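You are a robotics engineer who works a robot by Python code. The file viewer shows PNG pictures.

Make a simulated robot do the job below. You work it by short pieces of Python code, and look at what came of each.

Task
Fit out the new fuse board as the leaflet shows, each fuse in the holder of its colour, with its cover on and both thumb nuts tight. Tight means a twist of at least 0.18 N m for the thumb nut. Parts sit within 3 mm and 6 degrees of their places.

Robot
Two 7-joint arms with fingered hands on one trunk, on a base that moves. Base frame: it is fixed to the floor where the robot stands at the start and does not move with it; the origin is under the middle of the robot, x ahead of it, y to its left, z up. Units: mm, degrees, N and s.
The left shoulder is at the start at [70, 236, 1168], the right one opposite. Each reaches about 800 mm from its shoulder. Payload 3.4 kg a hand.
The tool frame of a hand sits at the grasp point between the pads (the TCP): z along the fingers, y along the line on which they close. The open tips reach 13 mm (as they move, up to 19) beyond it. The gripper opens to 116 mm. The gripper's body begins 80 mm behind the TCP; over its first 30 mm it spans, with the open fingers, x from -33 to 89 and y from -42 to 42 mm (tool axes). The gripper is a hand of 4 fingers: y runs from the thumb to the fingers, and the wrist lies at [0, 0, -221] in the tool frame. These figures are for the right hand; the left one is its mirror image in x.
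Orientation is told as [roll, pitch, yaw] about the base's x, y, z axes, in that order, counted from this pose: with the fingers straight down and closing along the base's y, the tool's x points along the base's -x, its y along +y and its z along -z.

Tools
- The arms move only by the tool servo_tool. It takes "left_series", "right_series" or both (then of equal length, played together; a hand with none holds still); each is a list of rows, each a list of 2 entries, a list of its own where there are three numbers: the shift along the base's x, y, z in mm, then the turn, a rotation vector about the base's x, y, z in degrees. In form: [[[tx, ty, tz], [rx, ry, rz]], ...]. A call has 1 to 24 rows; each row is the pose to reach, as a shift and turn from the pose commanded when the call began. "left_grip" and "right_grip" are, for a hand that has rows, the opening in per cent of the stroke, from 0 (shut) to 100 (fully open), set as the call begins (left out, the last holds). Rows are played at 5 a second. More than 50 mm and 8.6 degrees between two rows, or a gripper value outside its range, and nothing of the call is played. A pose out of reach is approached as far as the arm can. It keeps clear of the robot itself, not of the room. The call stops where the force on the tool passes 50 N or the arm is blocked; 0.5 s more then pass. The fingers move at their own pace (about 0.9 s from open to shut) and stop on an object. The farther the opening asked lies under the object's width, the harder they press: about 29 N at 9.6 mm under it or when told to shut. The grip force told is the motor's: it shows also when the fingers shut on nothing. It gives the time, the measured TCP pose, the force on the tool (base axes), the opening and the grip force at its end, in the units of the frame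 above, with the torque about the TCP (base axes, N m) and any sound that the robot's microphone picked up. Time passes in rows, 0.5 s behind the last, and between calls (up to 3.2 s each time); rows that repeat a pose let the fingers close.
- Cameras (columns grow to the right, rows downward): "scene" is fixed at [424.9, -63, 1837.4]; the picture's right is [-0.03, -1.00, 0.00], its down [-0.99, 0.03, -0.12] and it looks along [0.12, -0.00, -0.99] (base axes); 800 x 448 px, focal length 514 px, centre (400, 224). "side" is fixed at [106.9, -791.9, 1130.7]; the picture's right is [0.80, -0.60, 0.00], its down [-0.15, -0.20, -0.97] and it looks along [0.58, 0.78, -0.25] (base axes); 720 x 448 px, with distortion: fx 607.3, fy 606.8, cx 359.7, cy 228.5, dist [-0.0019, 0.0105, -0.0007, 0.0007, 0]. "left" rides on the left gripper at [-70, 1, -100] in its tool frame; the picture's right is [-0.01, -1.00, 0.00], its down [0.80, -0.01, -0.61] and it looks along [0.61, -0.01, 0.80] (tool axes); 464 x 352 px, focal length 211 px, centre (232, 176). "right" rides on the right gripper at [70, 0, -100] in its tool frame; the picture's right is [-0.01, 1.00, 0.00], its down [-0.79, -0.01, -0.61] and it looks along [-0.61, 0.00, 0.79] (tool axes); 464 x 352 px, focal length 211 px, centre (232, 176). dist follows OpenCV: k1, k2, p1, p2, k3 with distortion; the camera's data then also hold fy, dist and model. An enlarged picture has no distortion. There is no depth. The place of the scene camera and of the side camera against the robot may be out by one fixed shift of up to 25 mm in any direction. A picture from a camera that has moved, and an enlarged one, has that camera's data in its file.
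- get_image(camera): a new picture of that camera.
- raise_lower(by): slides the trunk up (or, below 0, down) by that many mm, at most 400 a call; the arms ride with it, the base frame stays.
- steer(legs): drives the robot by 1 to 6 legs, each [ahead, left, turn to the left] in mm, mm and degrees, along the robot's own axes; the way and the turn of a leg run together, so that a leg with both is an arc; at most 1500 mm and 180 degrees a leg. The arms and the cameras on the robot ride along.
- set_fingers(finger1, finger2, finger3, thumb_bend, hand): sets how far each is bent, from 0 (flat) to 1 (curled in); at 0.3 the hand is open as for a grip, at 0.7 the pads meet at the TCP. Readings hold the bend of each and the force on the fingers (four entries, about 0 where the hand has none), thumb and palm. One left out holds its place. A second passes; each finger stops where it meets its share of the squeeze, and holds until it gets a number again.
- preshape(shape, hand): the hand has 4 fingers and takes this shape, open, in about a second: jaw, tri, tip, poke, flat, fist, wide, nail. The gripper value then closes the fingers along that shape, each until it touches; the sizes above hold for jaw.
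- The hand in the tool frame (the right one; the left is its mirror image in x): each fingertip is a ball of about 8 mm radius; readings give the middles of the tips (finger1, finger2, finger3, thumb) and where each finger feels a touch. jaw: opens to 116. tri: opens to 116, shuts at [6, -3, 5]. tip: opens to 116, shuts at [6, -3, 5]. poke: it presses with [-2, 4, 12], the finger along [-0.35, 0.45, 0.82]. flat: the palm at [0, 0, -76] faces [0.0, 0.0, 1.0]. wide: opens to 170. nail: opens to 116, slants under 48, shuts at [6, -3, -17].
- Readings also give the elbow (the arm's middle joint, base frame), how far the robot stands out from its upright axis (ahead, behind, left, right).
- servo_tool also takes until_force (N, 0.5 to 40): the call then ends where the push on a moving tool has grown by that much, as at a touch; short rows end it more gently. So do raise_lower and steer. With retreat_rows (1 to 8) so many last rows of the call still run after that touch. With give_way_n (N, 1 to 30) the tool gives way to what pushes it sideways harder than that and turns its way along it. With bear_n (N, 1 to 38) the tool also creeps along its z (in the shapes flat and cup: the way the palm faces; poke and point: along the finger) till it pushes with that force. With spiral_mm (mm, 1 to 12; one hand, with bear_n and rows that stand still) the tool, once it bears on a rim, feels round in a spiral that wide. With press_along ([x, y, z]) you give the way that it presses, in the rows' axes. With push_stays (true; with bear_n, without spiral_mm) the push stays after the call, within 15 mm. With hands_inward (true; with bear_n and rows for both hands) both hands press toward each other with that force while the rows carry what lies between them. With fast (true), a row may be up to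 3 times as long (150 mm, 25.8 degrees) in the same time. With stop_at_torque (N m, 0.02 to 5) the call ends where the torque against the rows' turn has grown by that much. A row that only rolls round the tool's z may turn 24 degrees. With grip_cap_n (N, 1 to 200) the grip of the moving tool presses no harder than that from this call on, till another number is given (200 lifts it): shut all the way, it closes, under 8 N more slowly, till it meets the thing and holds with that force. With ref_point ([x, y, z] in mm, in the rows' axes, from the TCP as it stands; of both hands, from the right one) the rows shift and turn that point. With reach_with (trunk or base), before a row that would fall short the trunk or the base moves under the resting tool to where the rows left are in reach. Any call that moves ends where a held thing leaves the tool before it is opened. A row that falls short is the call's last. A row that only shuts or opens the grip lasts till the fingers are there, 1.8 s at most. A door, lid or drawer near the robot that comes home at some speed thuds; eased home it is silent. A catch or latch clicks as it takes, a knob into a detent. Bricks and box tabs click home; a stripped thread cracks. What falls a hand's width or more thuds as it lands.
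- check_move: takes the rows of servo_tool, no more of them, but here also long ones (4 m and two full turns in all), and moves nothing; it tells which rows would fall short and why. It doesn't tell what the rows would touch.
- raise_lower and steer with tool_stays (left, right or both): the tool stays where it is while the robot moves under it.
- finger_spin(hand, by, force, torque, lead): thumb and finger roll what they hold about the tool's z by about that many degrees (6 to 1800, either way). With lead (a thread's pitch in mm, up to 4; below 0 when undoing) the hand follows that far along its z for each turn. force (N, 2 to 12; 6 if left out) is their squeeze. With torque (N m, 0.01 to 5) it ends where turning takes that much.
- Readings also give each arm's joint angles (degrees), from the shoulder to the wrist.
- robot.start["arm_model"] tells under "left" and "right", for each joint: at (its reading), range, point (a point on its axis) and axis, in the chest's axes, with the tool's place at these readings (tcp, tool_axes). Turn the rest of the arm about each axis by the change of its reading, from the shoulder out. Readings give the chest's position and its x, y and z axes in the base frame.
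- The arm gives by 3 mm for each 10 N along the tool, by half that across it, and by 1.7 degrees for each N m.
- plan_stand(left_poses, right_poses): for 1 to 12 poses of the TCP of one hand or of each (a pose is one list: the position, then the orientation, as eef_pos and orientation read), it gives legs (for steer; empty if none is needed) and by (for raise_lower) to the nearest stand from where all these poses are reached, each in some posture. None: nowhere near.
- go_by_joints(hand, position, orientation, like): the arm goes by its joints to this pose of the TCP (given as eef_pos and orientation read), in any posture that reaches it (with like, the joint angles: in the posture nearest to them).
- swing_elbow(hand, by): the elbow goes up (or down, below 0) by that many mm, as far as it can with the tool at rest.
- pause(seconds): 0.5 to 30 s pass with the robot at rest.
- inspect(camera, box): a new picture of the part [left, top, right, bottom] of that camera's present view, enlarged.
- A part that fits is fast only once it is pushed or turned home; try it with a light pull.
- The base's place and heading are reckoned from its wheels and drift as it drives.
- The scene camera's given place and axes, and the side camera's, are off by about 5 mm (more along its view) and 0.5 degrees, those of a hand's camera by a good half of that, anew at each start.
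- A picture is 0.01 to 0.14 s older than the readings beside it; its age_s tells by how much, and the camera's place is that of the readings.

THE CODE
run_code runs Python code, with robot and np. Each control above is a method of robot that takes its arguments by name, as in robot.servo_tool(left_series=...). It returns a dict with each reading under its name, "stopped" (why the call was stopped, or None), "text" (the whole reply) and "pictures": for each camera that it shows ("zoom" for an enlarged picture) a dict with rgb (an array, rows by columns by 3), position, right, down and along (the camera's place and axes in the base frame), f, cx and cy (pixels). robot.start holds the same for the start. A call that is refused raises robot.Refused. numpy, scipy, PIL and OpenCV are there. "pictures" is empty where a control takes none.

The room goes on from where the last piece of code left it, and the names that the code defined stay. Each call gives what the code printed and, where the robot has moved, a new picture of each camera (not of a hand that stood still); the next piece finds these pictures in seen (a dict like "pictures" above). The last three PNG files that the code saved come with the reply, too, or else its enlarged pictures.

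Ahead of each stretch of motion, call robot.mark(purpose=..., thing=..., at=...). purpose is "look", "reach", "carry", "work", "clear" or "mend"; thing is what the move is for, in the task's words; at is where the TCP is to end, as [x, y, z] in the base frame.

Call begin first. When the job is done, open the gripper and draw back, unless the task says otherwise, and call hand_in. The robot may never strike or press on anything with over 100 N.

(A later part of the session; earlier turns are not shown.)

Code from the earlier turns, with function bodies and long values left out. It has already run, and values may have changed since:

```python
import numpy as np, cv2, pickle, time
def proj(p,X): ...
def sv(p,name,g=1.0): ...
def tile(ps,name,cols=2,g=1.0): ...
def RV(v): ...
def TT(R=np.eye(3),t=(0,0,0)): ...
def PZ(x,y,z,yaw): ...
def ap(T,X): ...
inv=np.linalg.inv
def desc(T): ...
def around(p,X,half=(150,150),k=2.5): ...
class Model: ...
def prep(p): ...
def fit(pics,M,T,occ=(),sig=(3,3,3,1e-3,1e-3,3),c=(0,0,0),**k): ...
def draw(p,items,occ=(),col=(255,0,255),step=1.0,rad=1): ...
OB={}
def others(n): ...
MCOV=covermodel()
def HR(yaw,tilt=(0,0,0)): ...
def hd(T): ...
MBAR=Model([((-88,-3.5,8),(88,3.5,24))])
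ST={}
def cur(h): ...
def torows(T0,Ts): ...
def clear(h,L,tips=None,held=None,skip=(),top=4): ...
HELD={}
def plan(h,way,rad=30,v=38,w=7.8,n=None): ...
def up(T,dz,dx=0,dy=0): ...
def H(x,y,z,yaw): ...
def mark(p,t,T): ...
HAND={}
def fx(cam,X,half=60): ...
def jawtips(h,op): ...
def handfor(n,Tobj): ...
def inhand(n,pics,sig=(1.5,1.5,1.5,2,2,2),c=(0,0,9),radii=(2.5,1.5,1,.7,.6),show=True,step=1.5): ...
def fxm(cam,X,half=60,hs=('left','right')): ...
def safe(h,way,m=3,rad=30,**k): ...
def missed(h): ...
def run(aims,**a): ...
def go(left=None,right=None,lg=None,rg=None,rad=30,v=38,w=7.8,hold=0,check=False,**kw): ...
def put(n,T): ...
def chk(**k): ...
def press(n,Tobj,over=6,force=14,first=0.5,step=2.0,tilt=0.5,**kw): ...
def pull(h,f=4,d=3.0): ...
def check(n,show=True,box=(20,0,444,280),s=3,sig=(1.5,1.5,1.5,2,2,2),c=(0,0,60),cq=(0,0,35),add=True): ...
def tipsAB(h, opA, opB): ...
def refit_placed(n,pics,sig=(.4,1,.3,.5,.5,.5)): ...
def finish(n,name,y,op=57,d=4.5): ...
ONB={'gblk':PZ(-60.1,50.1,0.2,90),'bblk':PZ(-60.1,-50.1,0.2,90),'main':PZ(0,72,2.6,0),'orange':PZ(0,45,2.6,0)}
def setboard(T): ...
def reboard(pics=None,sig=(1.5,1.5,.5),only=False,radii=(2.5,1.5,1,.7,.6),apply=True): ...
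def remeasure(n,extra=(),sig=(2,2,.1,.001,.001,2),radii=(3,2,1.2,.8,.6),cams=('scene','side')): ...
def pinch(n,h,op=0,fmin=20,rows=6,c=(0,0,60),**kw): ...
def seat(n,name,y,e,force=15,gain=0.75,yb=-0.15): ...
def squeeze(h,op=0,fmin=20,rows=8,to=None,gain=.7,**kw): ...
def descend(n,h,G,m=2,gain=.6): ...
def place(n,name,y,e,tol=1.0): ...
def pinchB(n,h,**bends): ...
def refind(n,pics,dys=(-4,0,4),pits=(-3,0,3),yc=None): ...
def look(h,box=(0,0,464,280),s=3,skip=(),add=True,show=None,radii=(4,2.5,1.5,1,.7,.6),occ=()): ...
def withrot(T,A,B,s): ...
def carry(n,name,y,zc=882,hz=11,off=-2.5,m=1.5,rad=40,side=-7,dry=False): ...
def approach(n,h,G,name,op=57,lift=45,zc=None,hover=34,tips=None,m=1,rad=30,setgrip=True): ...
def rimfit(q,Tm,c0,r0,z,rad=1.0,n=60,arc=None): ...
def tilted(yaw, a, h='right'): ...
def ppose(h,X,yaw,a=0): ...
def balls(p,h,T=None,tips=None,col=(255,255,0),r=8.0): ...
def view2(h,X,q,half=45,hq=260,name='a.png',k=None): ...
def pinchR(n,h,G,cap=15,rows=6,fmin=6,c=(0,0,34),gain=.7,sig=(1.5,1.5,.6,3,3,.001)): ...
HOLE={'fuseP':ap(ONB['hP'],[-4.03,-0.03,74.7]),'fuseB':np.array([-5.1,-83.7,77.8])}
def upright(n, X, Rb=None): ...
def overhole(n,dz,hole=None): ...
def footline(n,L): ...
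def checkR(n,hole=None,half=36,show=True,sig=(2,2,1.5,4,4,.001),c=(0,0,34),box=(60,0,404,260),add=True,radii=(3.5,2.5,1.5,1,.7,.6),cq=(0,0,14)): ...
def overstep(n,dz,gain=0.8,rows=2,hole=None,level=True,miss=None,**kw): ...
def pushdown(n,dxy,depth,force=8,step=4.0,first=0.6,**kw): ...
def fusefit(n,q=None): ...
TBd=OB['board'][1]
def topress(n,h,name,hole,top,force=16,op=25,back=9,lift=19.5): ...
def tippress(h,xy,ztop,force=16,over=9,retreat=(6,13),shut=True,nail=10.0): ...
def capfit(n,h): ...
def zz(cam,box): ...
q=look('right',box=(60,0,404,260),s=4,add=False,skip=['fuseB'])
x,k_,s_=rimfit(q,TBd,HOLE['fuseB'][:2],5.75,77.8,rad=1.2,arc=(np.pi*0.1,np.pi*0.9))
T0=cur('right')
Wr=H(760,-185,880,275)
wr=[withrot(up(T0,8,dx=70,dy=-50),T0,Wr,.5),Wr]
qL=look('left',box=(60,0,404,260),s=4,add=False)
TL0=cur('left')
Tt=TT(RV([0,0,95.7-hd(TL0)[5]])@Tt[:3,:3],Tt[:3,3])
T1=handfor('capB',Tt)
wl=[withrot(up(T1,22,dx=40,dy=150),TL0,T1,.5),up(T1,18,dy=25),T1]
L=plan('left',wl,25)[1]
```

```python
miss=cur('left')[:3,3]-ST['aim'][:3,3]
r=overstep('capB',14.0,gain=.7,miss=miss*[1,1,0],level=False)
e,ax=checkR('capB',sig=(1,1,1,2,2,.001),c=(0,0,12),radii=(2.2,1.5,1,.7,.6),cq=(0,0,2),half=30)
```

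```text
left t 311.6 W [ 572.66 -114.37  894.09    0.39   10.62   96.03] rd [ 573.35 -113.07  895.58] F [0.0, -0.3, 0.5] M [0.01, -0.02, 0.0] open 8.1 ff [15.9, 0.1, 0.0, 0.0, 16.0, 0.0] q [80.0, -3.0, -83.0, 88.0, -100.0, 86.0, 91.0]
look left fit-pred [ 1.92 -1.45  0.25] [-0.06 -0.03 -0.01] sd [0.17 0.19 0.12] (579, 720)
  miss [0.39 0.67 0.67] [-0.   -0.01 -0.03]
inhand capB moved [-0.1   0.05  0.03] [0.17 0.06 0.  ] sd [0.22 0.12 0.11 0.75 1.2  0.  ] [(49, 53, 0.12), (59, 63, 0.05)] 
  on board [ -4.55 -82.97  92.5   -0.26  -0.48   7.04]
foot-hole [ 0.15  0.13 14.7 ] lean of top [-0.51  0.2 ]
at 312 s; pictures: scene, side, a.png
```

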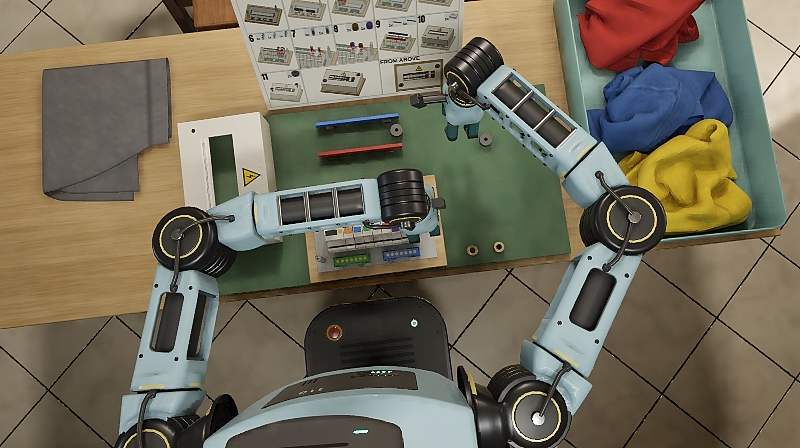

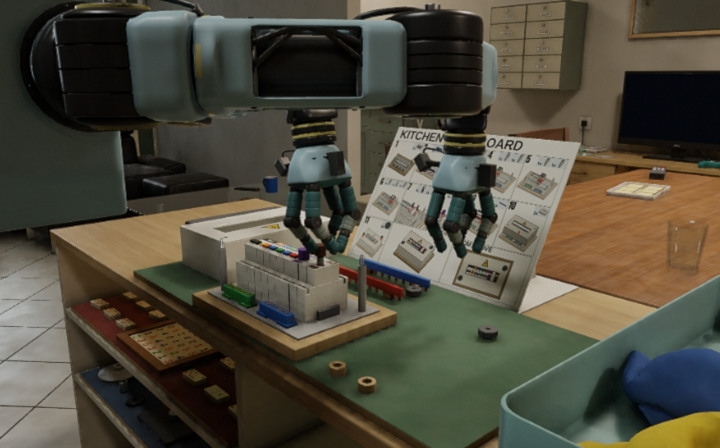

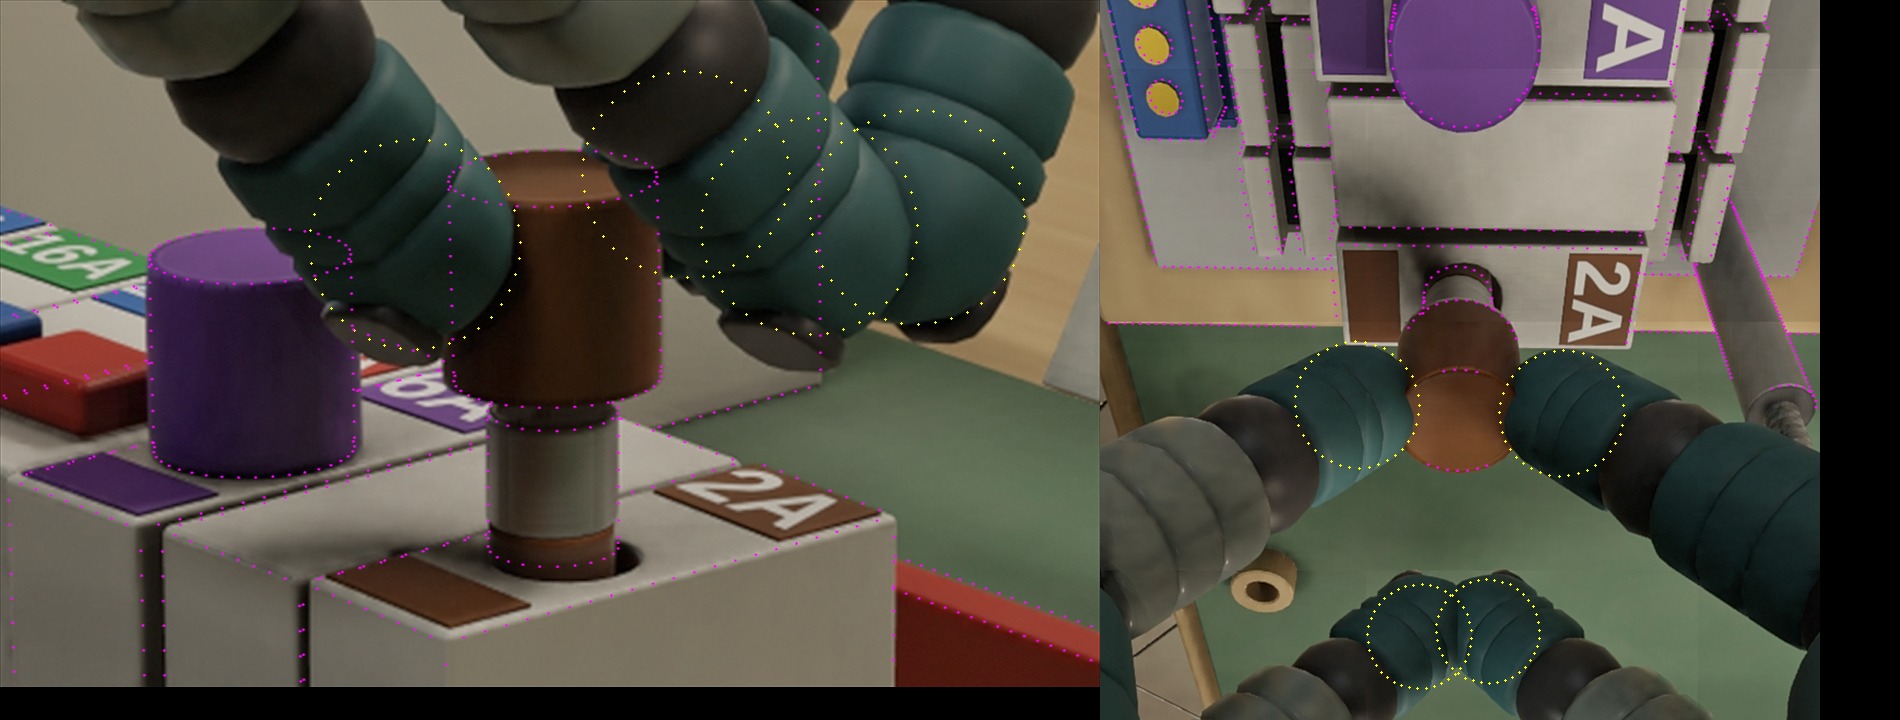

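```python
T0=cur('left'); Rb=TBd[:3,:3]
Ts=[TT(t=Rb@[-0.1+0.01*z,0.0-0.03*z,-z])@T0 for z in (1,4,8,11,13.3)]
mark('work','brown fuse cap',Ts[-1])
r=run({'left':Ts[-1]},left_series=torows(T0,Ts),until_force=5)
if not r['stopped'] or 'row 5' in r['text'].split('\n')[-1]:
    T0=cur('left')
    Ts=[T0,T0]+[TT(t=Rb@[0,-0.12*z,-z])@T0 for z in (2,4.5,7,9.5,12,14.5,17)]
    r=run({'left':Ts[-1]},left_series=torows(T0,Ts),until_force=28,left_grip=0,grip_cap_n=27)
    print(r['text'][-200:])
ST['aim']=T0
e,ax=checkR('capB',sig=(1,1,2.5,2,2,.001),c=(0,0,12),radii=(3.5,2.5,1.5,1,.7,.6),cq=(0,0,6),half=26,add=False)
```

```text
left t 313.1 W [ 573.12 -114.09  881.46    0.38   10.62   96.  ] rd [ 574.25 -112.47  881.78] F [-0.1, 0.1, -0.6] M [-0.01, -0.02, -0.01] open 8.1 ff [15.9, 0.0, 0.0, 0.0, 16.1, 0.0] q [79.0, -3.0, -84.0, 88.0, -101.0, 85.0, 90.0]
left t 315.9 W [ 571.51 -115.78  877.81    0.42   10.29   95.92] rd [ 573.55 -114.97  875.08] F [1.4, 0.8, 3.0] M [0.05, 0.03, -0.05] open 9.4 ff [26.2, 0.1, 0.0, 0.0, 28.1, 0.0] q [79.0, -4.0, -85.0, 86.0, -102.0, 84.0, 90.0]
   >> heard: snap | stopped in row 9 (left hand): the force on the tool changed by as much as was asked; the commanded pose now lies on the row's line, as far along as the tool got
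0007, 1.0]]
heard: snap
stops so far: 1
stopped in row 9 (left hand): the force on the tool changed by as much as was asked; the commanded pose now lies on the row's line, as far along as the tool got
look left fit-pred [ 2.07 -0.01 -1.79] [0.05 0.02 0.02] sd [0.16 0.18 0.11] (544, 654)
  miss [ 0.47 -1.7  -5.43] [ 0.37  0.09 -0.07]
inhand capB moved [-0.08 -0.21  4.02] [0.04 0.43 0.  ] sd [0.32 0.18 0.14 1.32 1.58 0.  ] [(20, 21, 0.03), (37, 42, 0.11)] 
  on board [ -4.4  -85.16  77.9    0.25  -0.07   6.96]
foot-hole [ 0.3  -2.06  0.1 ] lean of top [-0.04 -0.26]
at 316 s; pictures: scene, left, side, a.png
```

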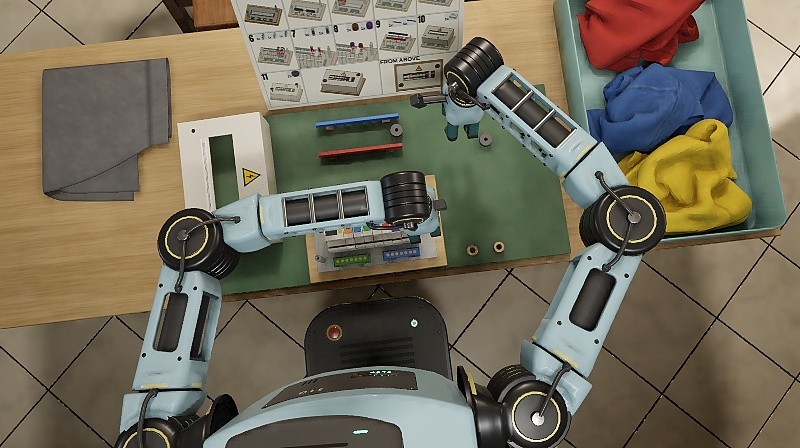

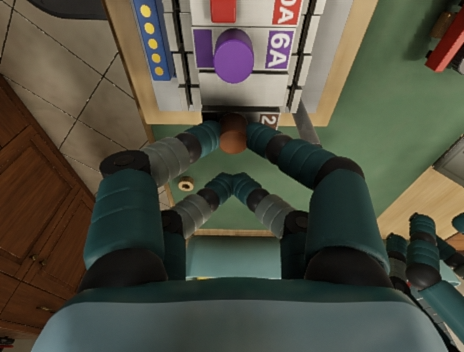

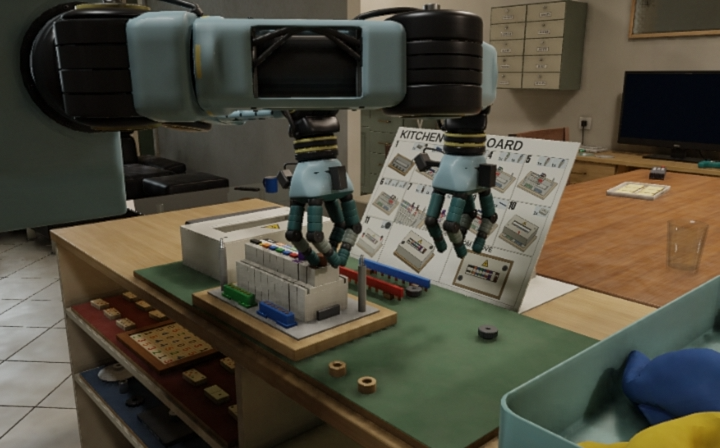

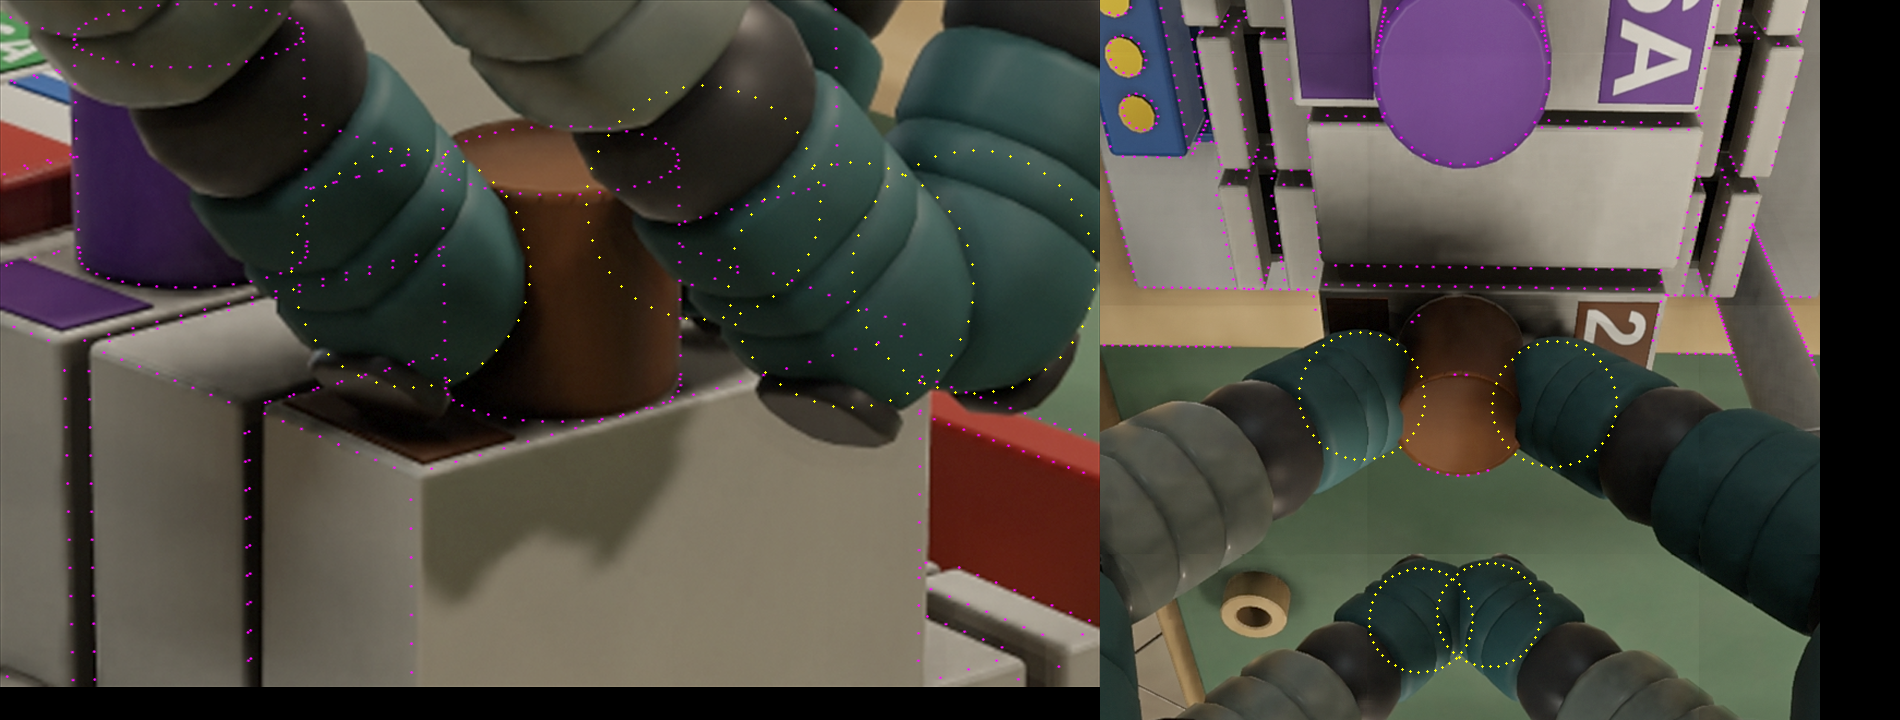

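```python
q=ST['q']
def modfit(n_,pics,sig=(.7,.7,.3,1,1,.7),apply=True,radii=(1.6,1.1,.7,.6)):
    oc=[v for k,v in OB.items() if k!=n_ and k not in HELD]+[(OB[k][0],cur(HAND[k])@HELD[k]) for k in HELD]
    T,sd,info=fit(pics,OB[n_][0],OB[n_][1],oc,sig=sig,c=(0,0,10),radii=radii,step=1.2)
    Tb=inv(OB['board'][1])@T; w=17.75 if n_=='main' else 8.75
    print(n_.ljust(7),np.round(desc(Tb),2),'nose@72 x',np.round(ap(Tb,[[-22.5,0,69],[22.5,0,69]])[:,0],2),'y',np.round(ap(Tb,[[0,-w,69],[0,w,69]])[:,1],2),'groove',np.round(ap(Tb,[0,0,48.6])[0],2),[i[:2] for i in info])
    if apply: OB[n_][1]=T; ONB[n_]=Tb
    return T
dzs=[fxm('side',ap(TBd,[0,-60,45]),60)]
for p in dzs: prep(p)
for n_ in('red','hP','blank','hB'): modfit(n_,[q]+dzs)
print(MCOV.boxes, MCOV.cyls)
Tc=OB['cover'][1]
pc_=[fx('scene',ap(Tc,[0,y,77]),45) for y in(85,-85)]
tile([draw(p,[tuple(OB['cover'])],step=2) for p in pc_]+pc_,'a.png',g=1.2)
```

```text
red     [  0.19 -27.02   2.79  -0.08  -0.09   0.12] nose@72 x [-22.42  22.58] y [-35.67 -18.17] groove 0.11 [(89, 89), (153, 170)]
hP      [ -0.39 -44.92   3.04   0.39  -0.47  -0.47] nose@72 x [-23.46  21.53] y [-54.13 -36.63] groove -0.8 [(175, 226), (176, 214)]
blank   [  0.68 -63.2    2.89   0.35  -0.34   0.03] nose@72 x [-22.22  22.78] y [-72.36 -54.86] groove 0.4 [(212, 216), (207, 210)]
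hB      [  0.01 -80.84   3.14   2.63  -0.25   0.19] nose@72 x [-22.79  22.21] y [-92.75 -75.26] groove -0.2 [(183, 187), (342, 356)]
[(array([ -81.5, -128.3,    0. ]), array([-79. , 128.3,  77.6])), (array([  79. , -128.3,    0. ]), array([ 81.5, 128.3,  77.6])), (array([ -81.5, -128.3,    0. ]), array([  81.5, -125.8,   77.6])), (array([-81.5, 125.8,   0. ]), array([ 81.5, 128.3,  77.6])), (array([ -81.5, -128.3,   75.1]), array([-23.5, 128.3,  77.6])), (array([  23.5, -128.3,   75.1]), array([ 81.5, 128.3,  77.6])), (array([ -81.5, -128.3,   75.1]), array([ 81.5, -91.4,  77.6])), (array([-81.5,  91.4,  75.1]), array([ 81.5, 128.3,  77.6]))] [(-52, 108, 4, 77.6, 77.6), (52, -108, 4, 77.6, 77.6)]
at 316 s; pictures: a.png
```

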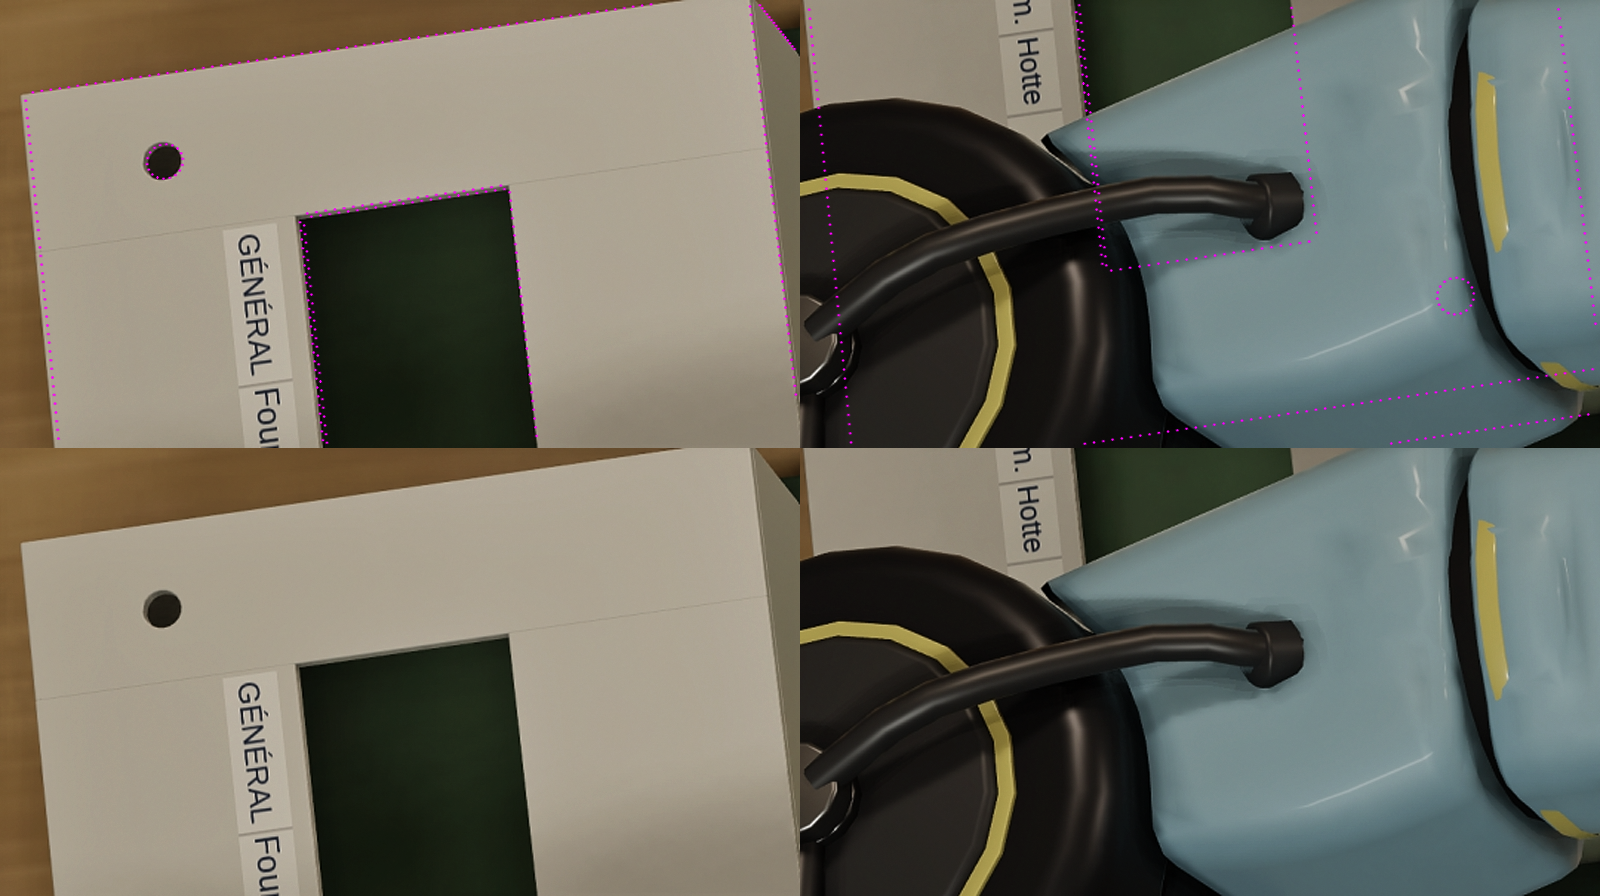

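```python
T0=cur('left')
Ts=[TT(t=Rb@[0.1,y,z])@T0 for y,z in((1.2,2.0),(2.7,3.6),(2.7,3.6))]
mark('work','brown fuse cap',Ts[-1])
r=run({'left':Ts[-1]},left_series=torows(T0,Ts),until_force=8)
print(r.get('left_mean force'))
ST['aim']=Ts[-1]
e,ax=checkR('capB',sig=(1,1,2.5,2,2,.001),c=(0,0,12),radii=(3.5,2.5,1.5,1,.7,.6),cq=(0,0,6),half=26,add=False)
q=ST['q']; dzs=[fxm('side',ap(TBd,[0,-60,45]),60)]; prep(dzs[0])
for n_ in('hP','blank','hB'): modfit(n_,[q]+dzs,sig=(.7,.7,.3,1.5,1,.7),radii=(2.8,2,1.4,1,.7,.6))
```

```text
left t 316.7 W [ 573.42 -113.09  879.62    0.43   10.24   95.94] rd [ 572.95 -111.37  876.68] F [-0.1, -0.5, -2.2] M [-0.06, 0.02, -0.03] open 8.7 ff [25.2, 0.0, 0.1, 0.0, 26.0, 0.1] q [78.0, -3.0, -85.0, 88.0, -102.0, 84.0, 90.0]
None
look left fit-pred [ 1.53 -0.15 -1.12] [-0.07  0.05 -0.01] sd [0.15 0.18 0.11] (548, 644)
  miss [-0.67  0.03 -2.81] [-0.34  0.03 -0.09]
inhand capB moved [ 0.3   0.11 -0.57] [ 0.7   0.15 -0.  ] sd [0.29 0.15 0.15 1.09 1.52 0.  ] [(45, 46, 0.18), (35, 45, 0.13)] 
  on board [ -4.66 -82.23  78.03   0.64   0.02   6.87]
foot-hole [0.04 0.87 0.23] lean of top [ 0.1  -0.63]
hP      [ -0.42 -44.9    2.91  -0.24  -0.26  -0.13] nose@72 x [-23.23  21.77] y [-53.36 -35.86] groove -0.64 [(207, 210), (179, 215)]
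blank   [  0.74 -63.1    2.86   0.42  -0.31  -0.07] nose@72 x [-22.13  22.87] y [-72.36 -54.86] groove 0.48 [(219, 222), (200, 213)]
hB      [  0.09 -80.67   3.13   1.09  -0.76   0.24] nose@72 x [-23.32  21.68] y [-90.73 -73.24] groove -0.55 [(168, 176), (322, 360)]
at 317 s; pictures: scene, side, a.png
```

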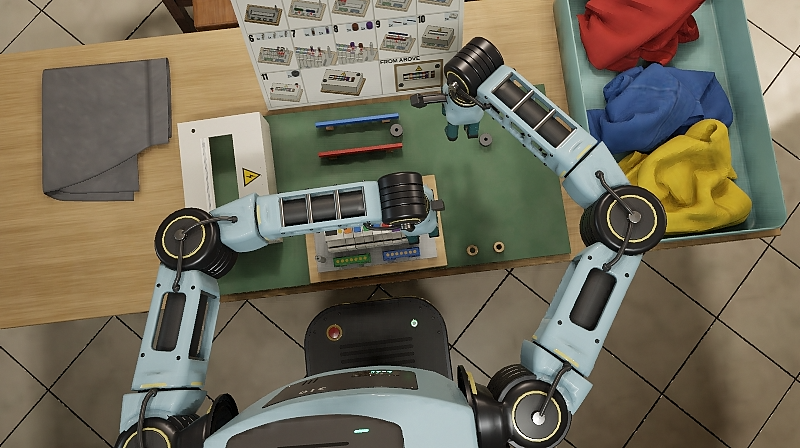

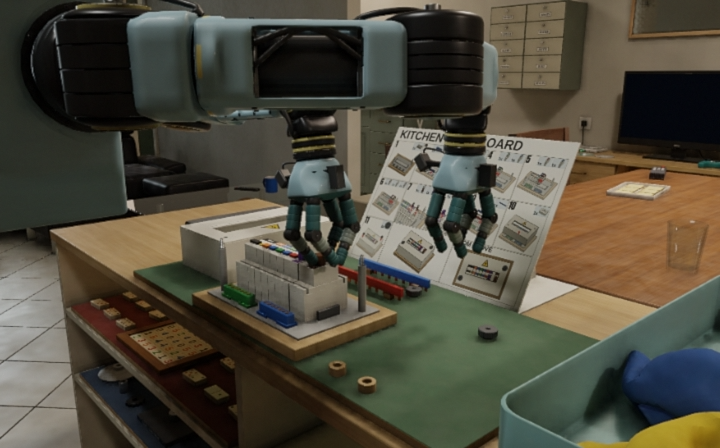

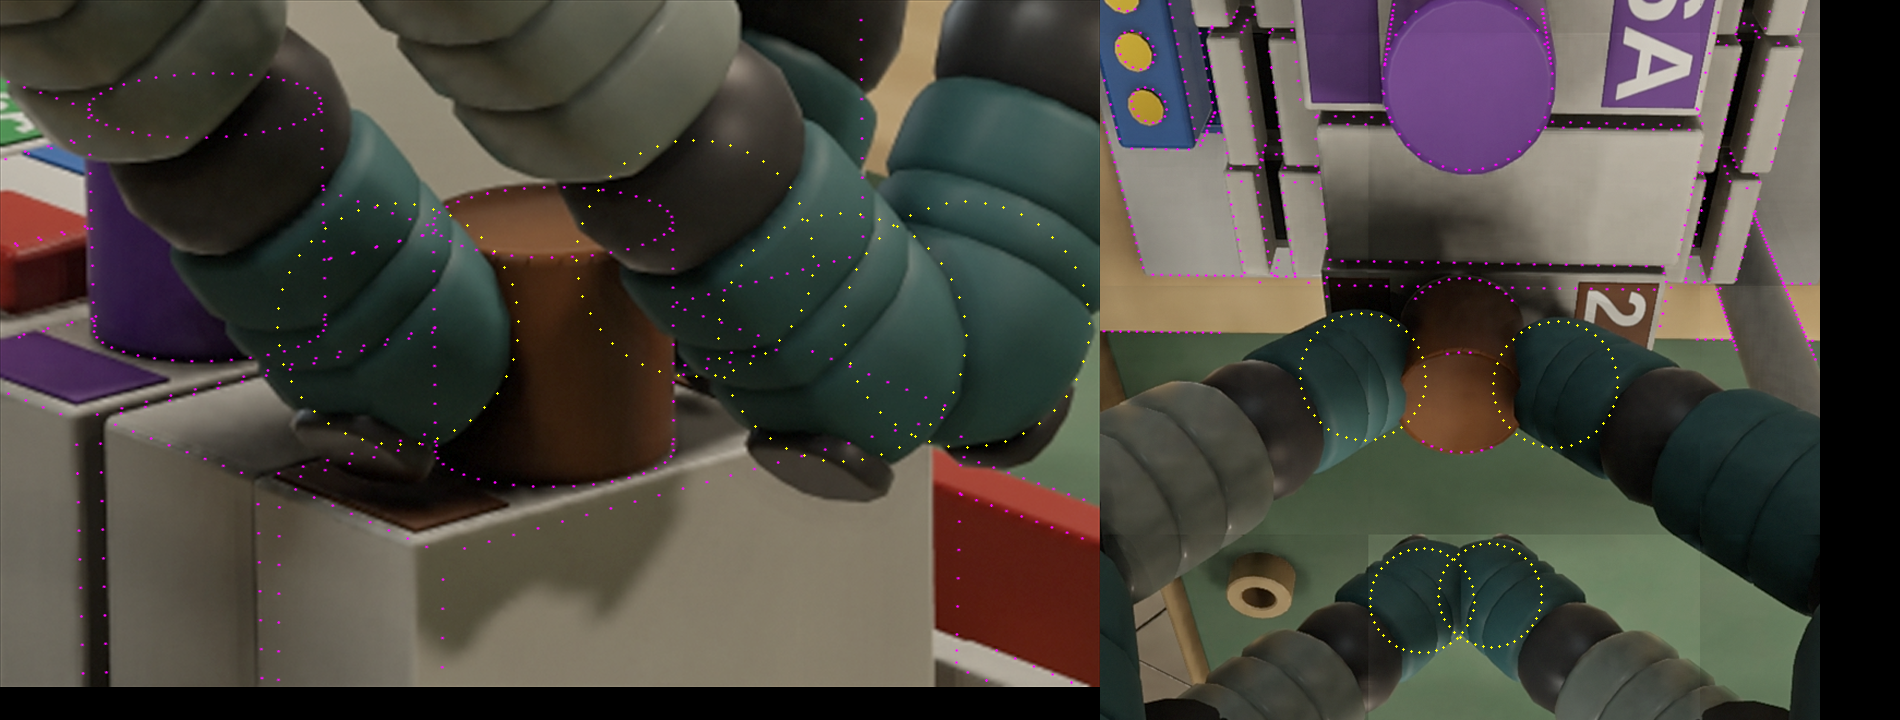

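```python
put('capB',OB['capB'][1]); ONB['capB']=inv(TBd)@OB['capB'][1]
T0=cur('left')
mark('clear','brown fuse cap',up(T0,24))
Ts=[up(T0,0.3),up(T0,1),up(T0,11),up(T0,24)]
r=run({'left':Ts[-1]},left_series=torows(T0,Ts),left_grip=25/1.16)
q=look('left',box=(40,0,424,260),s=4,add=False); dzs=[fxm('side',ap(TBd,[0,-60,45]),60)]; prep(dzs[0])
for n_ in('red','hP','blank','hB'): modfit(n_,[q]+dzs,sig=(.7,.7,.3,1.5,1,.7),radii=(2.2,1.4,1,.7,.6))
print(MBAR.boxes,len(MBAR.edges))
ps_=[]
for n_ in('rbar','bbar'):
    Tb_=OB[n_][1]; pics=[fxm('scene',ap(Tb_,[x,0,16]),50) for x in(55,-55)]+[fxm('side',ap(Tb_,[-60,0,16]),40)]
    for p in pics: prep(p)
    T,sd,info=fit(pics,MBAR,Tb_,others(n_),sig=(1.5,1.5,.5,2,.3,1),c=(0,0,16),radii=(2,1.3,1,.7,.6),step=1.5); print(n_,desc(T),sd,info); OB[n_][1]=T
    ps_+=[draw(pics[0],[(MBAR,T)],step=2),draw(pics[2],[(MBAR,T)],step=2)]
tile(ps_,'a.png',g=.8)
sv(fx('side',ap(OB['rbar'][1],[-72,0,10]),20),'b.png',.6)
```

```text
left t 318.8 W [ 572.75 -113.06  900.81    0.5    10.57   95.86] rd [ 573.55 -112.27  899.58] F [0.0, -0.3, 0.5] M [0.03, 0.05, -0.02] open 24.3 ff [0.0, 0.1, 0.0, 0.0, 0.0, 0.0] q [81.0, -3.0, -83.0, 88.0, -100.0, 86.0, 91.0]
look left fit-pred [ 1.28 -1.2  -0.38] [-0.13 -0.   -0.  ] sd [0.15 0.17 0.11] (712, 789)
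red     [  0.27 -26.99   2.79  -0.04  -0.08   0.02] nose@72 x [-22.32  22.68] y [-35.69 -18.19] groove 0.21 [(84, 85), (169, 189)]
hP      [ -0.47 -44.99   2.84  -0.39  -0.14  -0.07] nose@72 x [-23.14  21.86] y [-53.27 -35.77] groove -0.59 [(210, 220), (198, 236)]
blank   [  0.76 -63.1    2.83   0.46  -0.29  -0.01] nose@72 x [-22.08  22.92] y [-72.4 -54.9] groove 0.52 [(230, 234), (176, 188)]
hB      [  0.14 -80.55   3.12   1.08  -0.8    0.16] nose@72 x [-23.32  21.67] y [-90.6  -73.11] groove -0.54 [(216, 223), (361, 404)]
[(array([-88. ,  -3.5,   8. ]), array([88. ,  3.5, 24. ]))] 12
rbar [733.98   9.19 757.7   -0.48   0.17  95.01] [0.05 0.13 0.1  0.12 0.19 0.06] [(202, 283, 0.08), (208, 289, 0.07), (178, 237, 0.24)]
bbar [798.91  14.89 758.23  -1.05  -0.05  95.14] [0.05 0.13 0.08 0.1  0.19 0.06] [(200, 285, 0.12), (201, 293, 0.09), (202, 281, 0.12)]
at 319 s; pictures: scene, left, side, a.png, b.png
```

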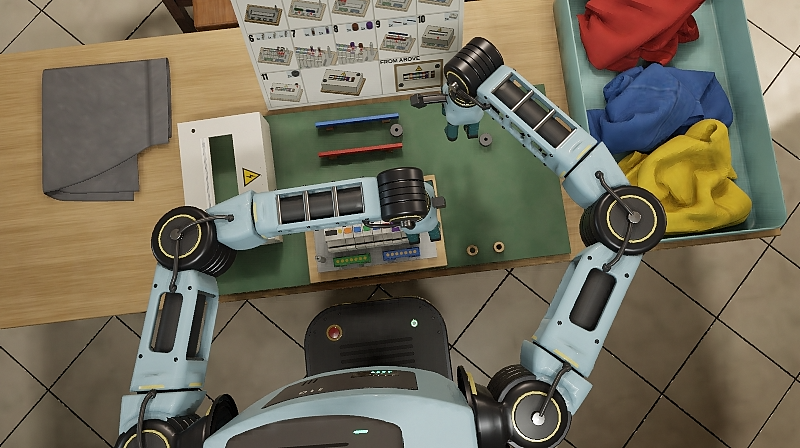

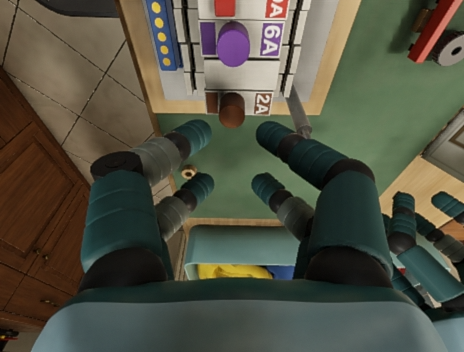

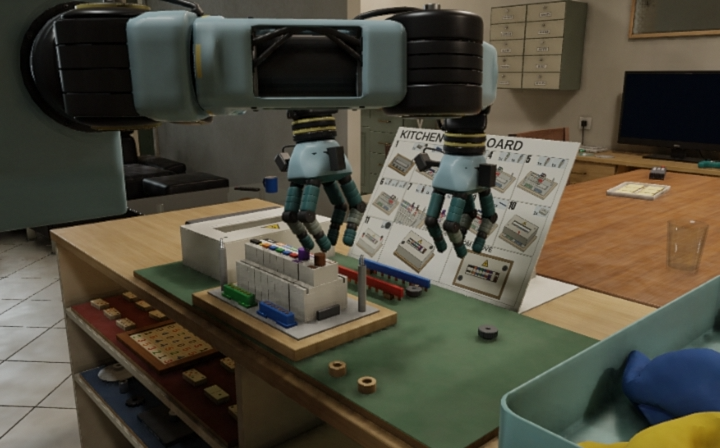

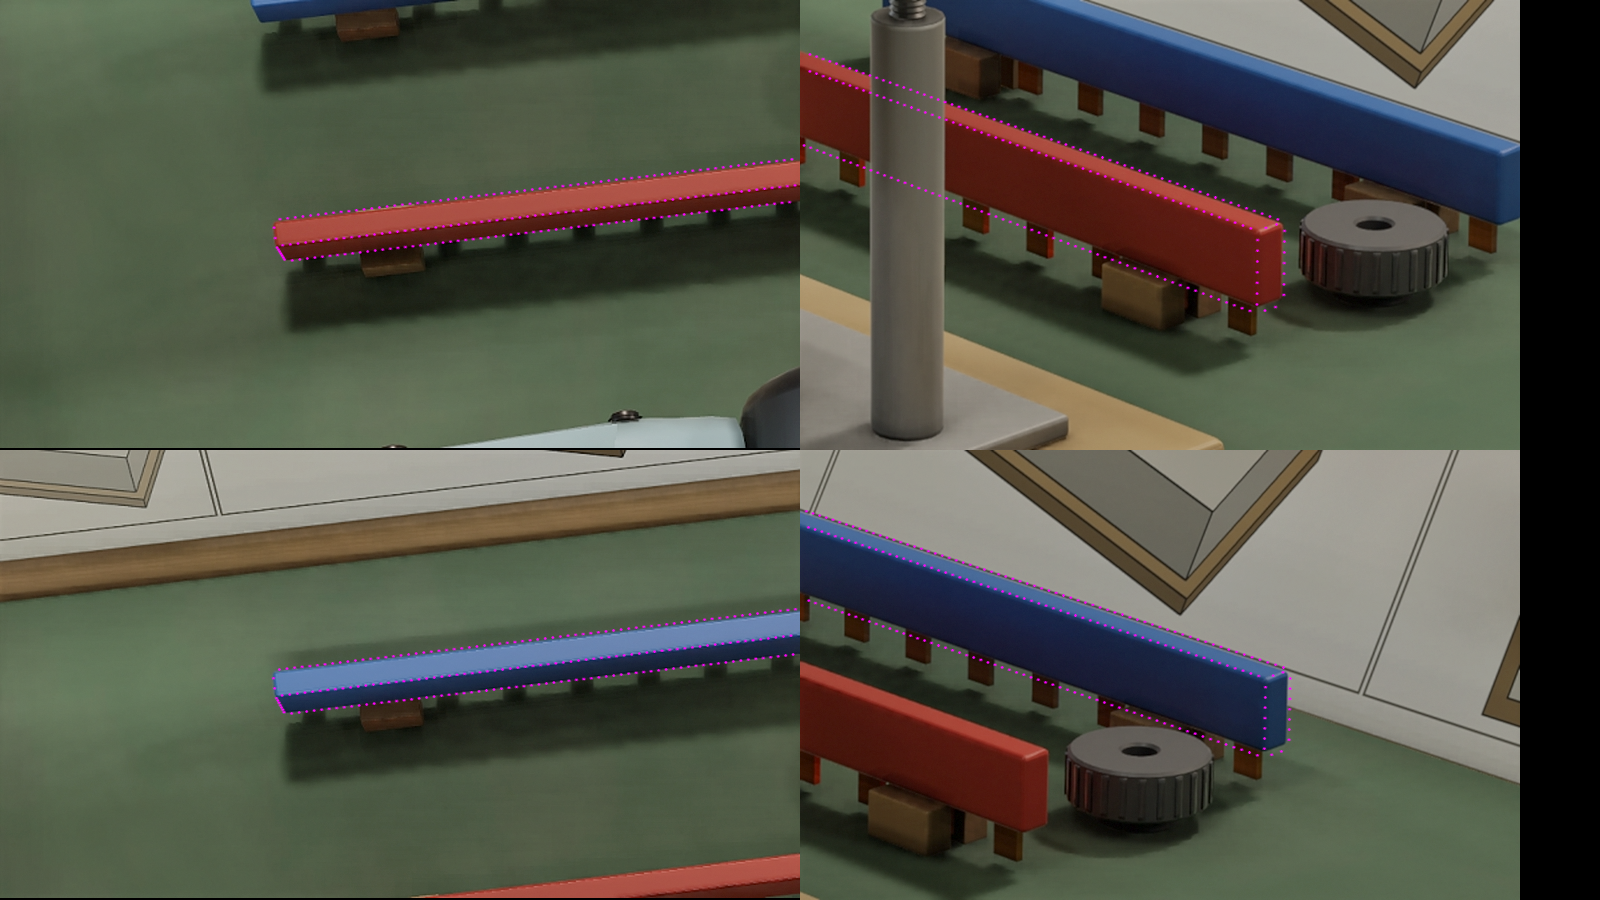

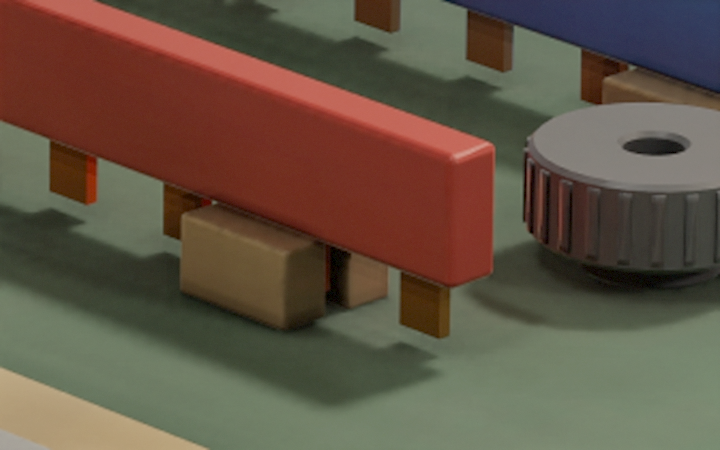

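```python
Tb_=OB['rbar'][1]; Tb_=PZ(733.7,9.2,758,95.0)
p=fx('side',ap(Tb_,[-78,0,12]),20)
def rect(p,T,y,xr,zr,k=30):
    xs=np.arange(xr[0],xr[1],1/k); zs=np.arange(zr[1],zr[0],-1/k); Xg,Zg=np.meshgrid(xs,zs)
    uv=proj(p,ap(T,np.c_[-Xg.ravel(),np.full(Xg.size,y),Zg.ravel()])).astype('float32')
    im=cv2.remap(p['rgb'],uv[:,0].reshape(Xg.shape),uv[:,1].reshape(Xg.shape),cv2.INTER_CUBIC); im=(255*(im/255.)**.6).astype('uint8').copy()
    for x in range(int(np.ceil(xr[0])),int(xr[1]),2):
        u=int((x-xr[0])*k); cv2.line(im,(u,0),(u,12),(255,255,0),1); cv2.putText(im,str(x),(u-8,26),0,.4,(255,255,0))
        for z in range(int(np.ceil(zr[0])),int(zr[1]),2): cv2.circle(im,(u,int((zr[1]-z)*k)),1,(255,255,0),-1)
    for z in range(int(np.ceil(zr[0])),int(zr[1]),2): cv2.putText(im,str(z),(2,int((zr[1]-z)*k)+4),0,.4,(255,255,0))
    return im
print(Tb_[:3,1])
tile([rect(p,Tb_,3.5,(68,98),(-4,28),28),rect(p,Tb_,0.9,(68,98),(-4,28),28)],'a.png')
```

```text
[-1.   -0.09  0.  ]
at 319 s; pictures: a.png
```

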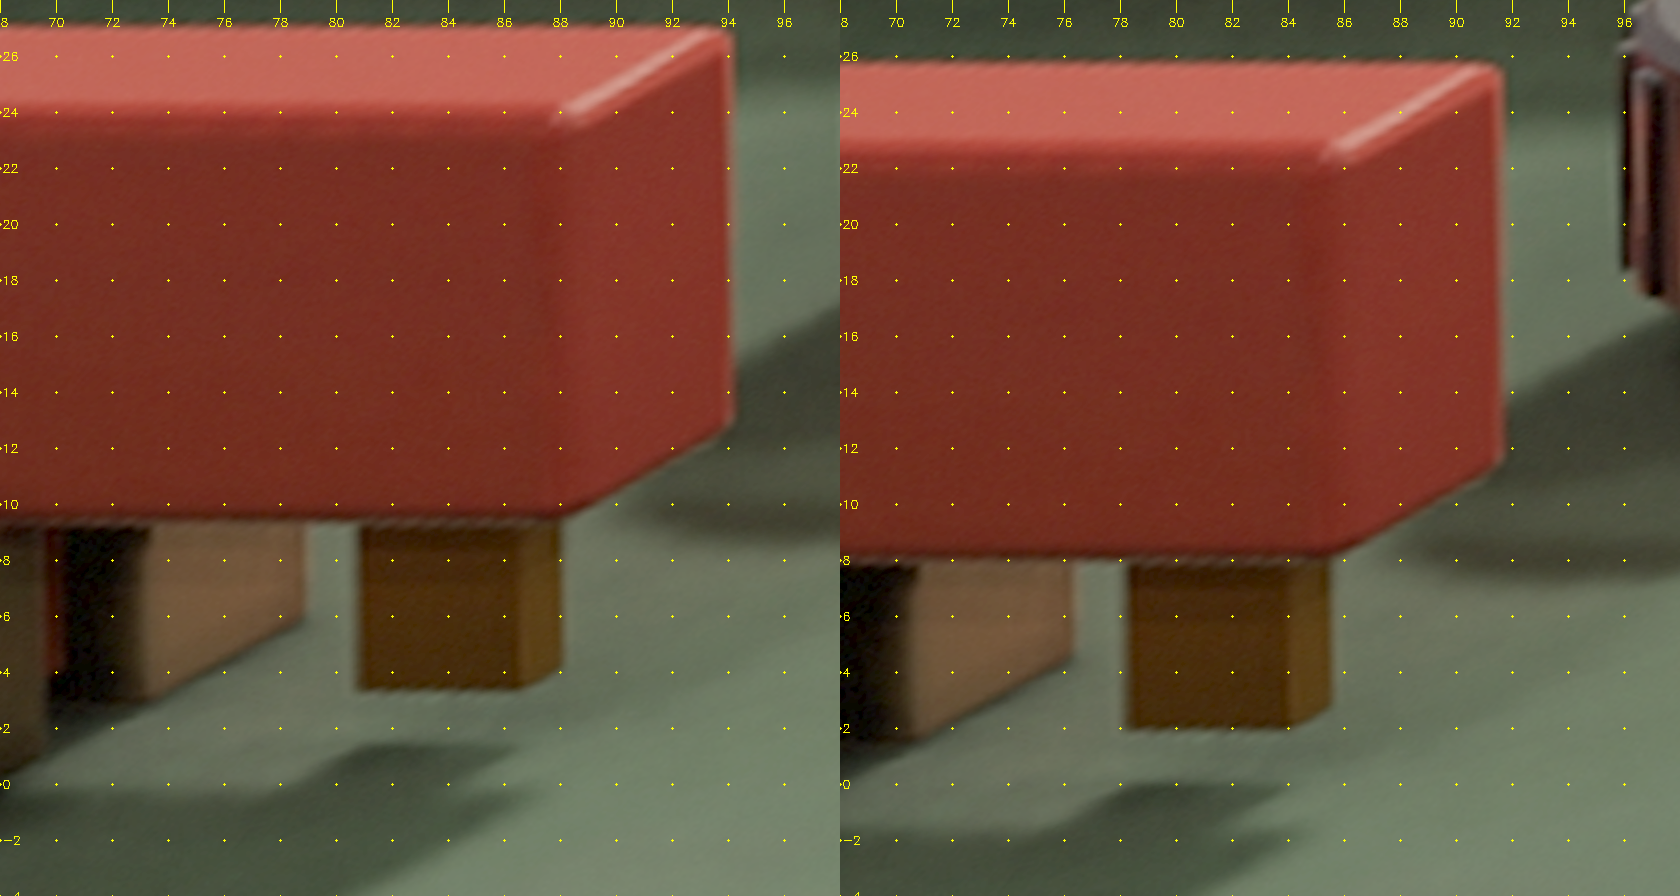

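```python
MBAR=Model([((-88,-3.5,9),(88,3.5,24))]+[((x-3,-.9,2),(x+3,.9,9)) for x in np.arange(-81,82,18)])
ps_=[]
for n_,Ti in(('rbar',PZ(733.7,9.2,758,95.0)),('bbar',PZ(798.7,15,758,95.1))):
    OB[n_][0]=MBAR; pics=[fxm('scene',ap(Ti,[x,0,16]),50) for x in(55,-55)]+[fxm('side',ap(Ti,[-60,0,16]),40)]
    for p in pics: prep(p)
    T,sd,info=fit(pics,MBAR,Ti,others(n_),sig=(1.5,1.5,.3,1,.2,1),c=(0,0,16),radii=(1.5,1,.7,.6),step=1.5); print(n_,desc(T),sd,info); OB[n_][1]=T
sv(draw(pics[2],[(MBAR,T),tuple(OB['rbar'])],step=1.5),'a.png',.8)
def barpose(n,x,yaw,z=23):
    Tb=OB[n][1]; R=HR(desc(Tb)[5]+yaw); return TT(R,ap(Tb,[x,0,z])-R@[0,0,4.5])
GL=barpose('rbar',59,0); T0=cur('left'); print(hd(GL))
wl=[withrot(up(T0,4,dx=70,dy=40),T0,GL,.4),withrot(up(GL,80,dx=-8,dy=-10),T0,GL,1),up(GL,20)]
safe('left',wl,tips=jawtips('left',24),skip=['mat']); print(clear('left',[GL],tips=jawtips('left',20),skip=['mat'])); chk(left=wl+[GL])
mark('reach','red bus bar',GL)
r=go(left=wl,lg=20)
q=look('left',s=3); missed('left')
its=[tuple(v) for v in OB.values()]
sv(draw(balls(q,'left'),its,step=2),'b.png',.8)
```

```text
rbar [733.61   9.15 758.    -0.     0.01  95.04] [0.04 0.1  0.09 0.1  0.15 0.05] [(204, 283, 0.06), (208, 289, 0.07), (268, 310, 0.16)]
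bbar [798.51  14.8  758.29  -0.31  -0.02  95.1 ] [0.04 0.1  0.07 0.09 0.15 0.06] [(211, 284, 0.09), (203, 293, 0.07), (342, 364, 0.16)]
[728.43  67.93 785.49   0.     0.    95.04]
clear [(10.9, 'capB', 'f1', 0.06), (15.4, 'fuseB', 'f1', 0.07), (17.2, 'rbar', 'f3', 1.0), (19.2, 'capP', 'f1', 0.16)]
[(6.5, 'rbar', 'f3', np.float64(0.0)), (26.1, 'bbar', 'f4', np.float64(0.0)), (38.4, 'board', 'f2', np.float64(0.0)), (48.8, 'cover', 'body', np.float64(0.0))]
every row is in reach
!! reading differs from aim [0.71 4.01 2.19]
left t 321.2 W [728.91  69.91 808.46   0.12  -0.05  94.85] rd [729.15  71.94 807.68] F [-0.5, -0.8, -0.3] M [0.01, -0.03, 0.01] open 20.4 ff [0.1, 0.0, 0.0, 0.0, 0.0, 0.0] q [78.0, 8.0, -88.0, 62.0, -101.0, 84.0, 54.0]
look left fit-pred [ 0.98  0.53 -0.81] [-0.3  -0.1   0.05] sd [0.19 0.28 0.11] (521, 618)
  miss [1.46 2.51 2.16] [-0.26  0.02 -0.14]
at 321 s; pictures: scene, left, side, a.png, b.png
```

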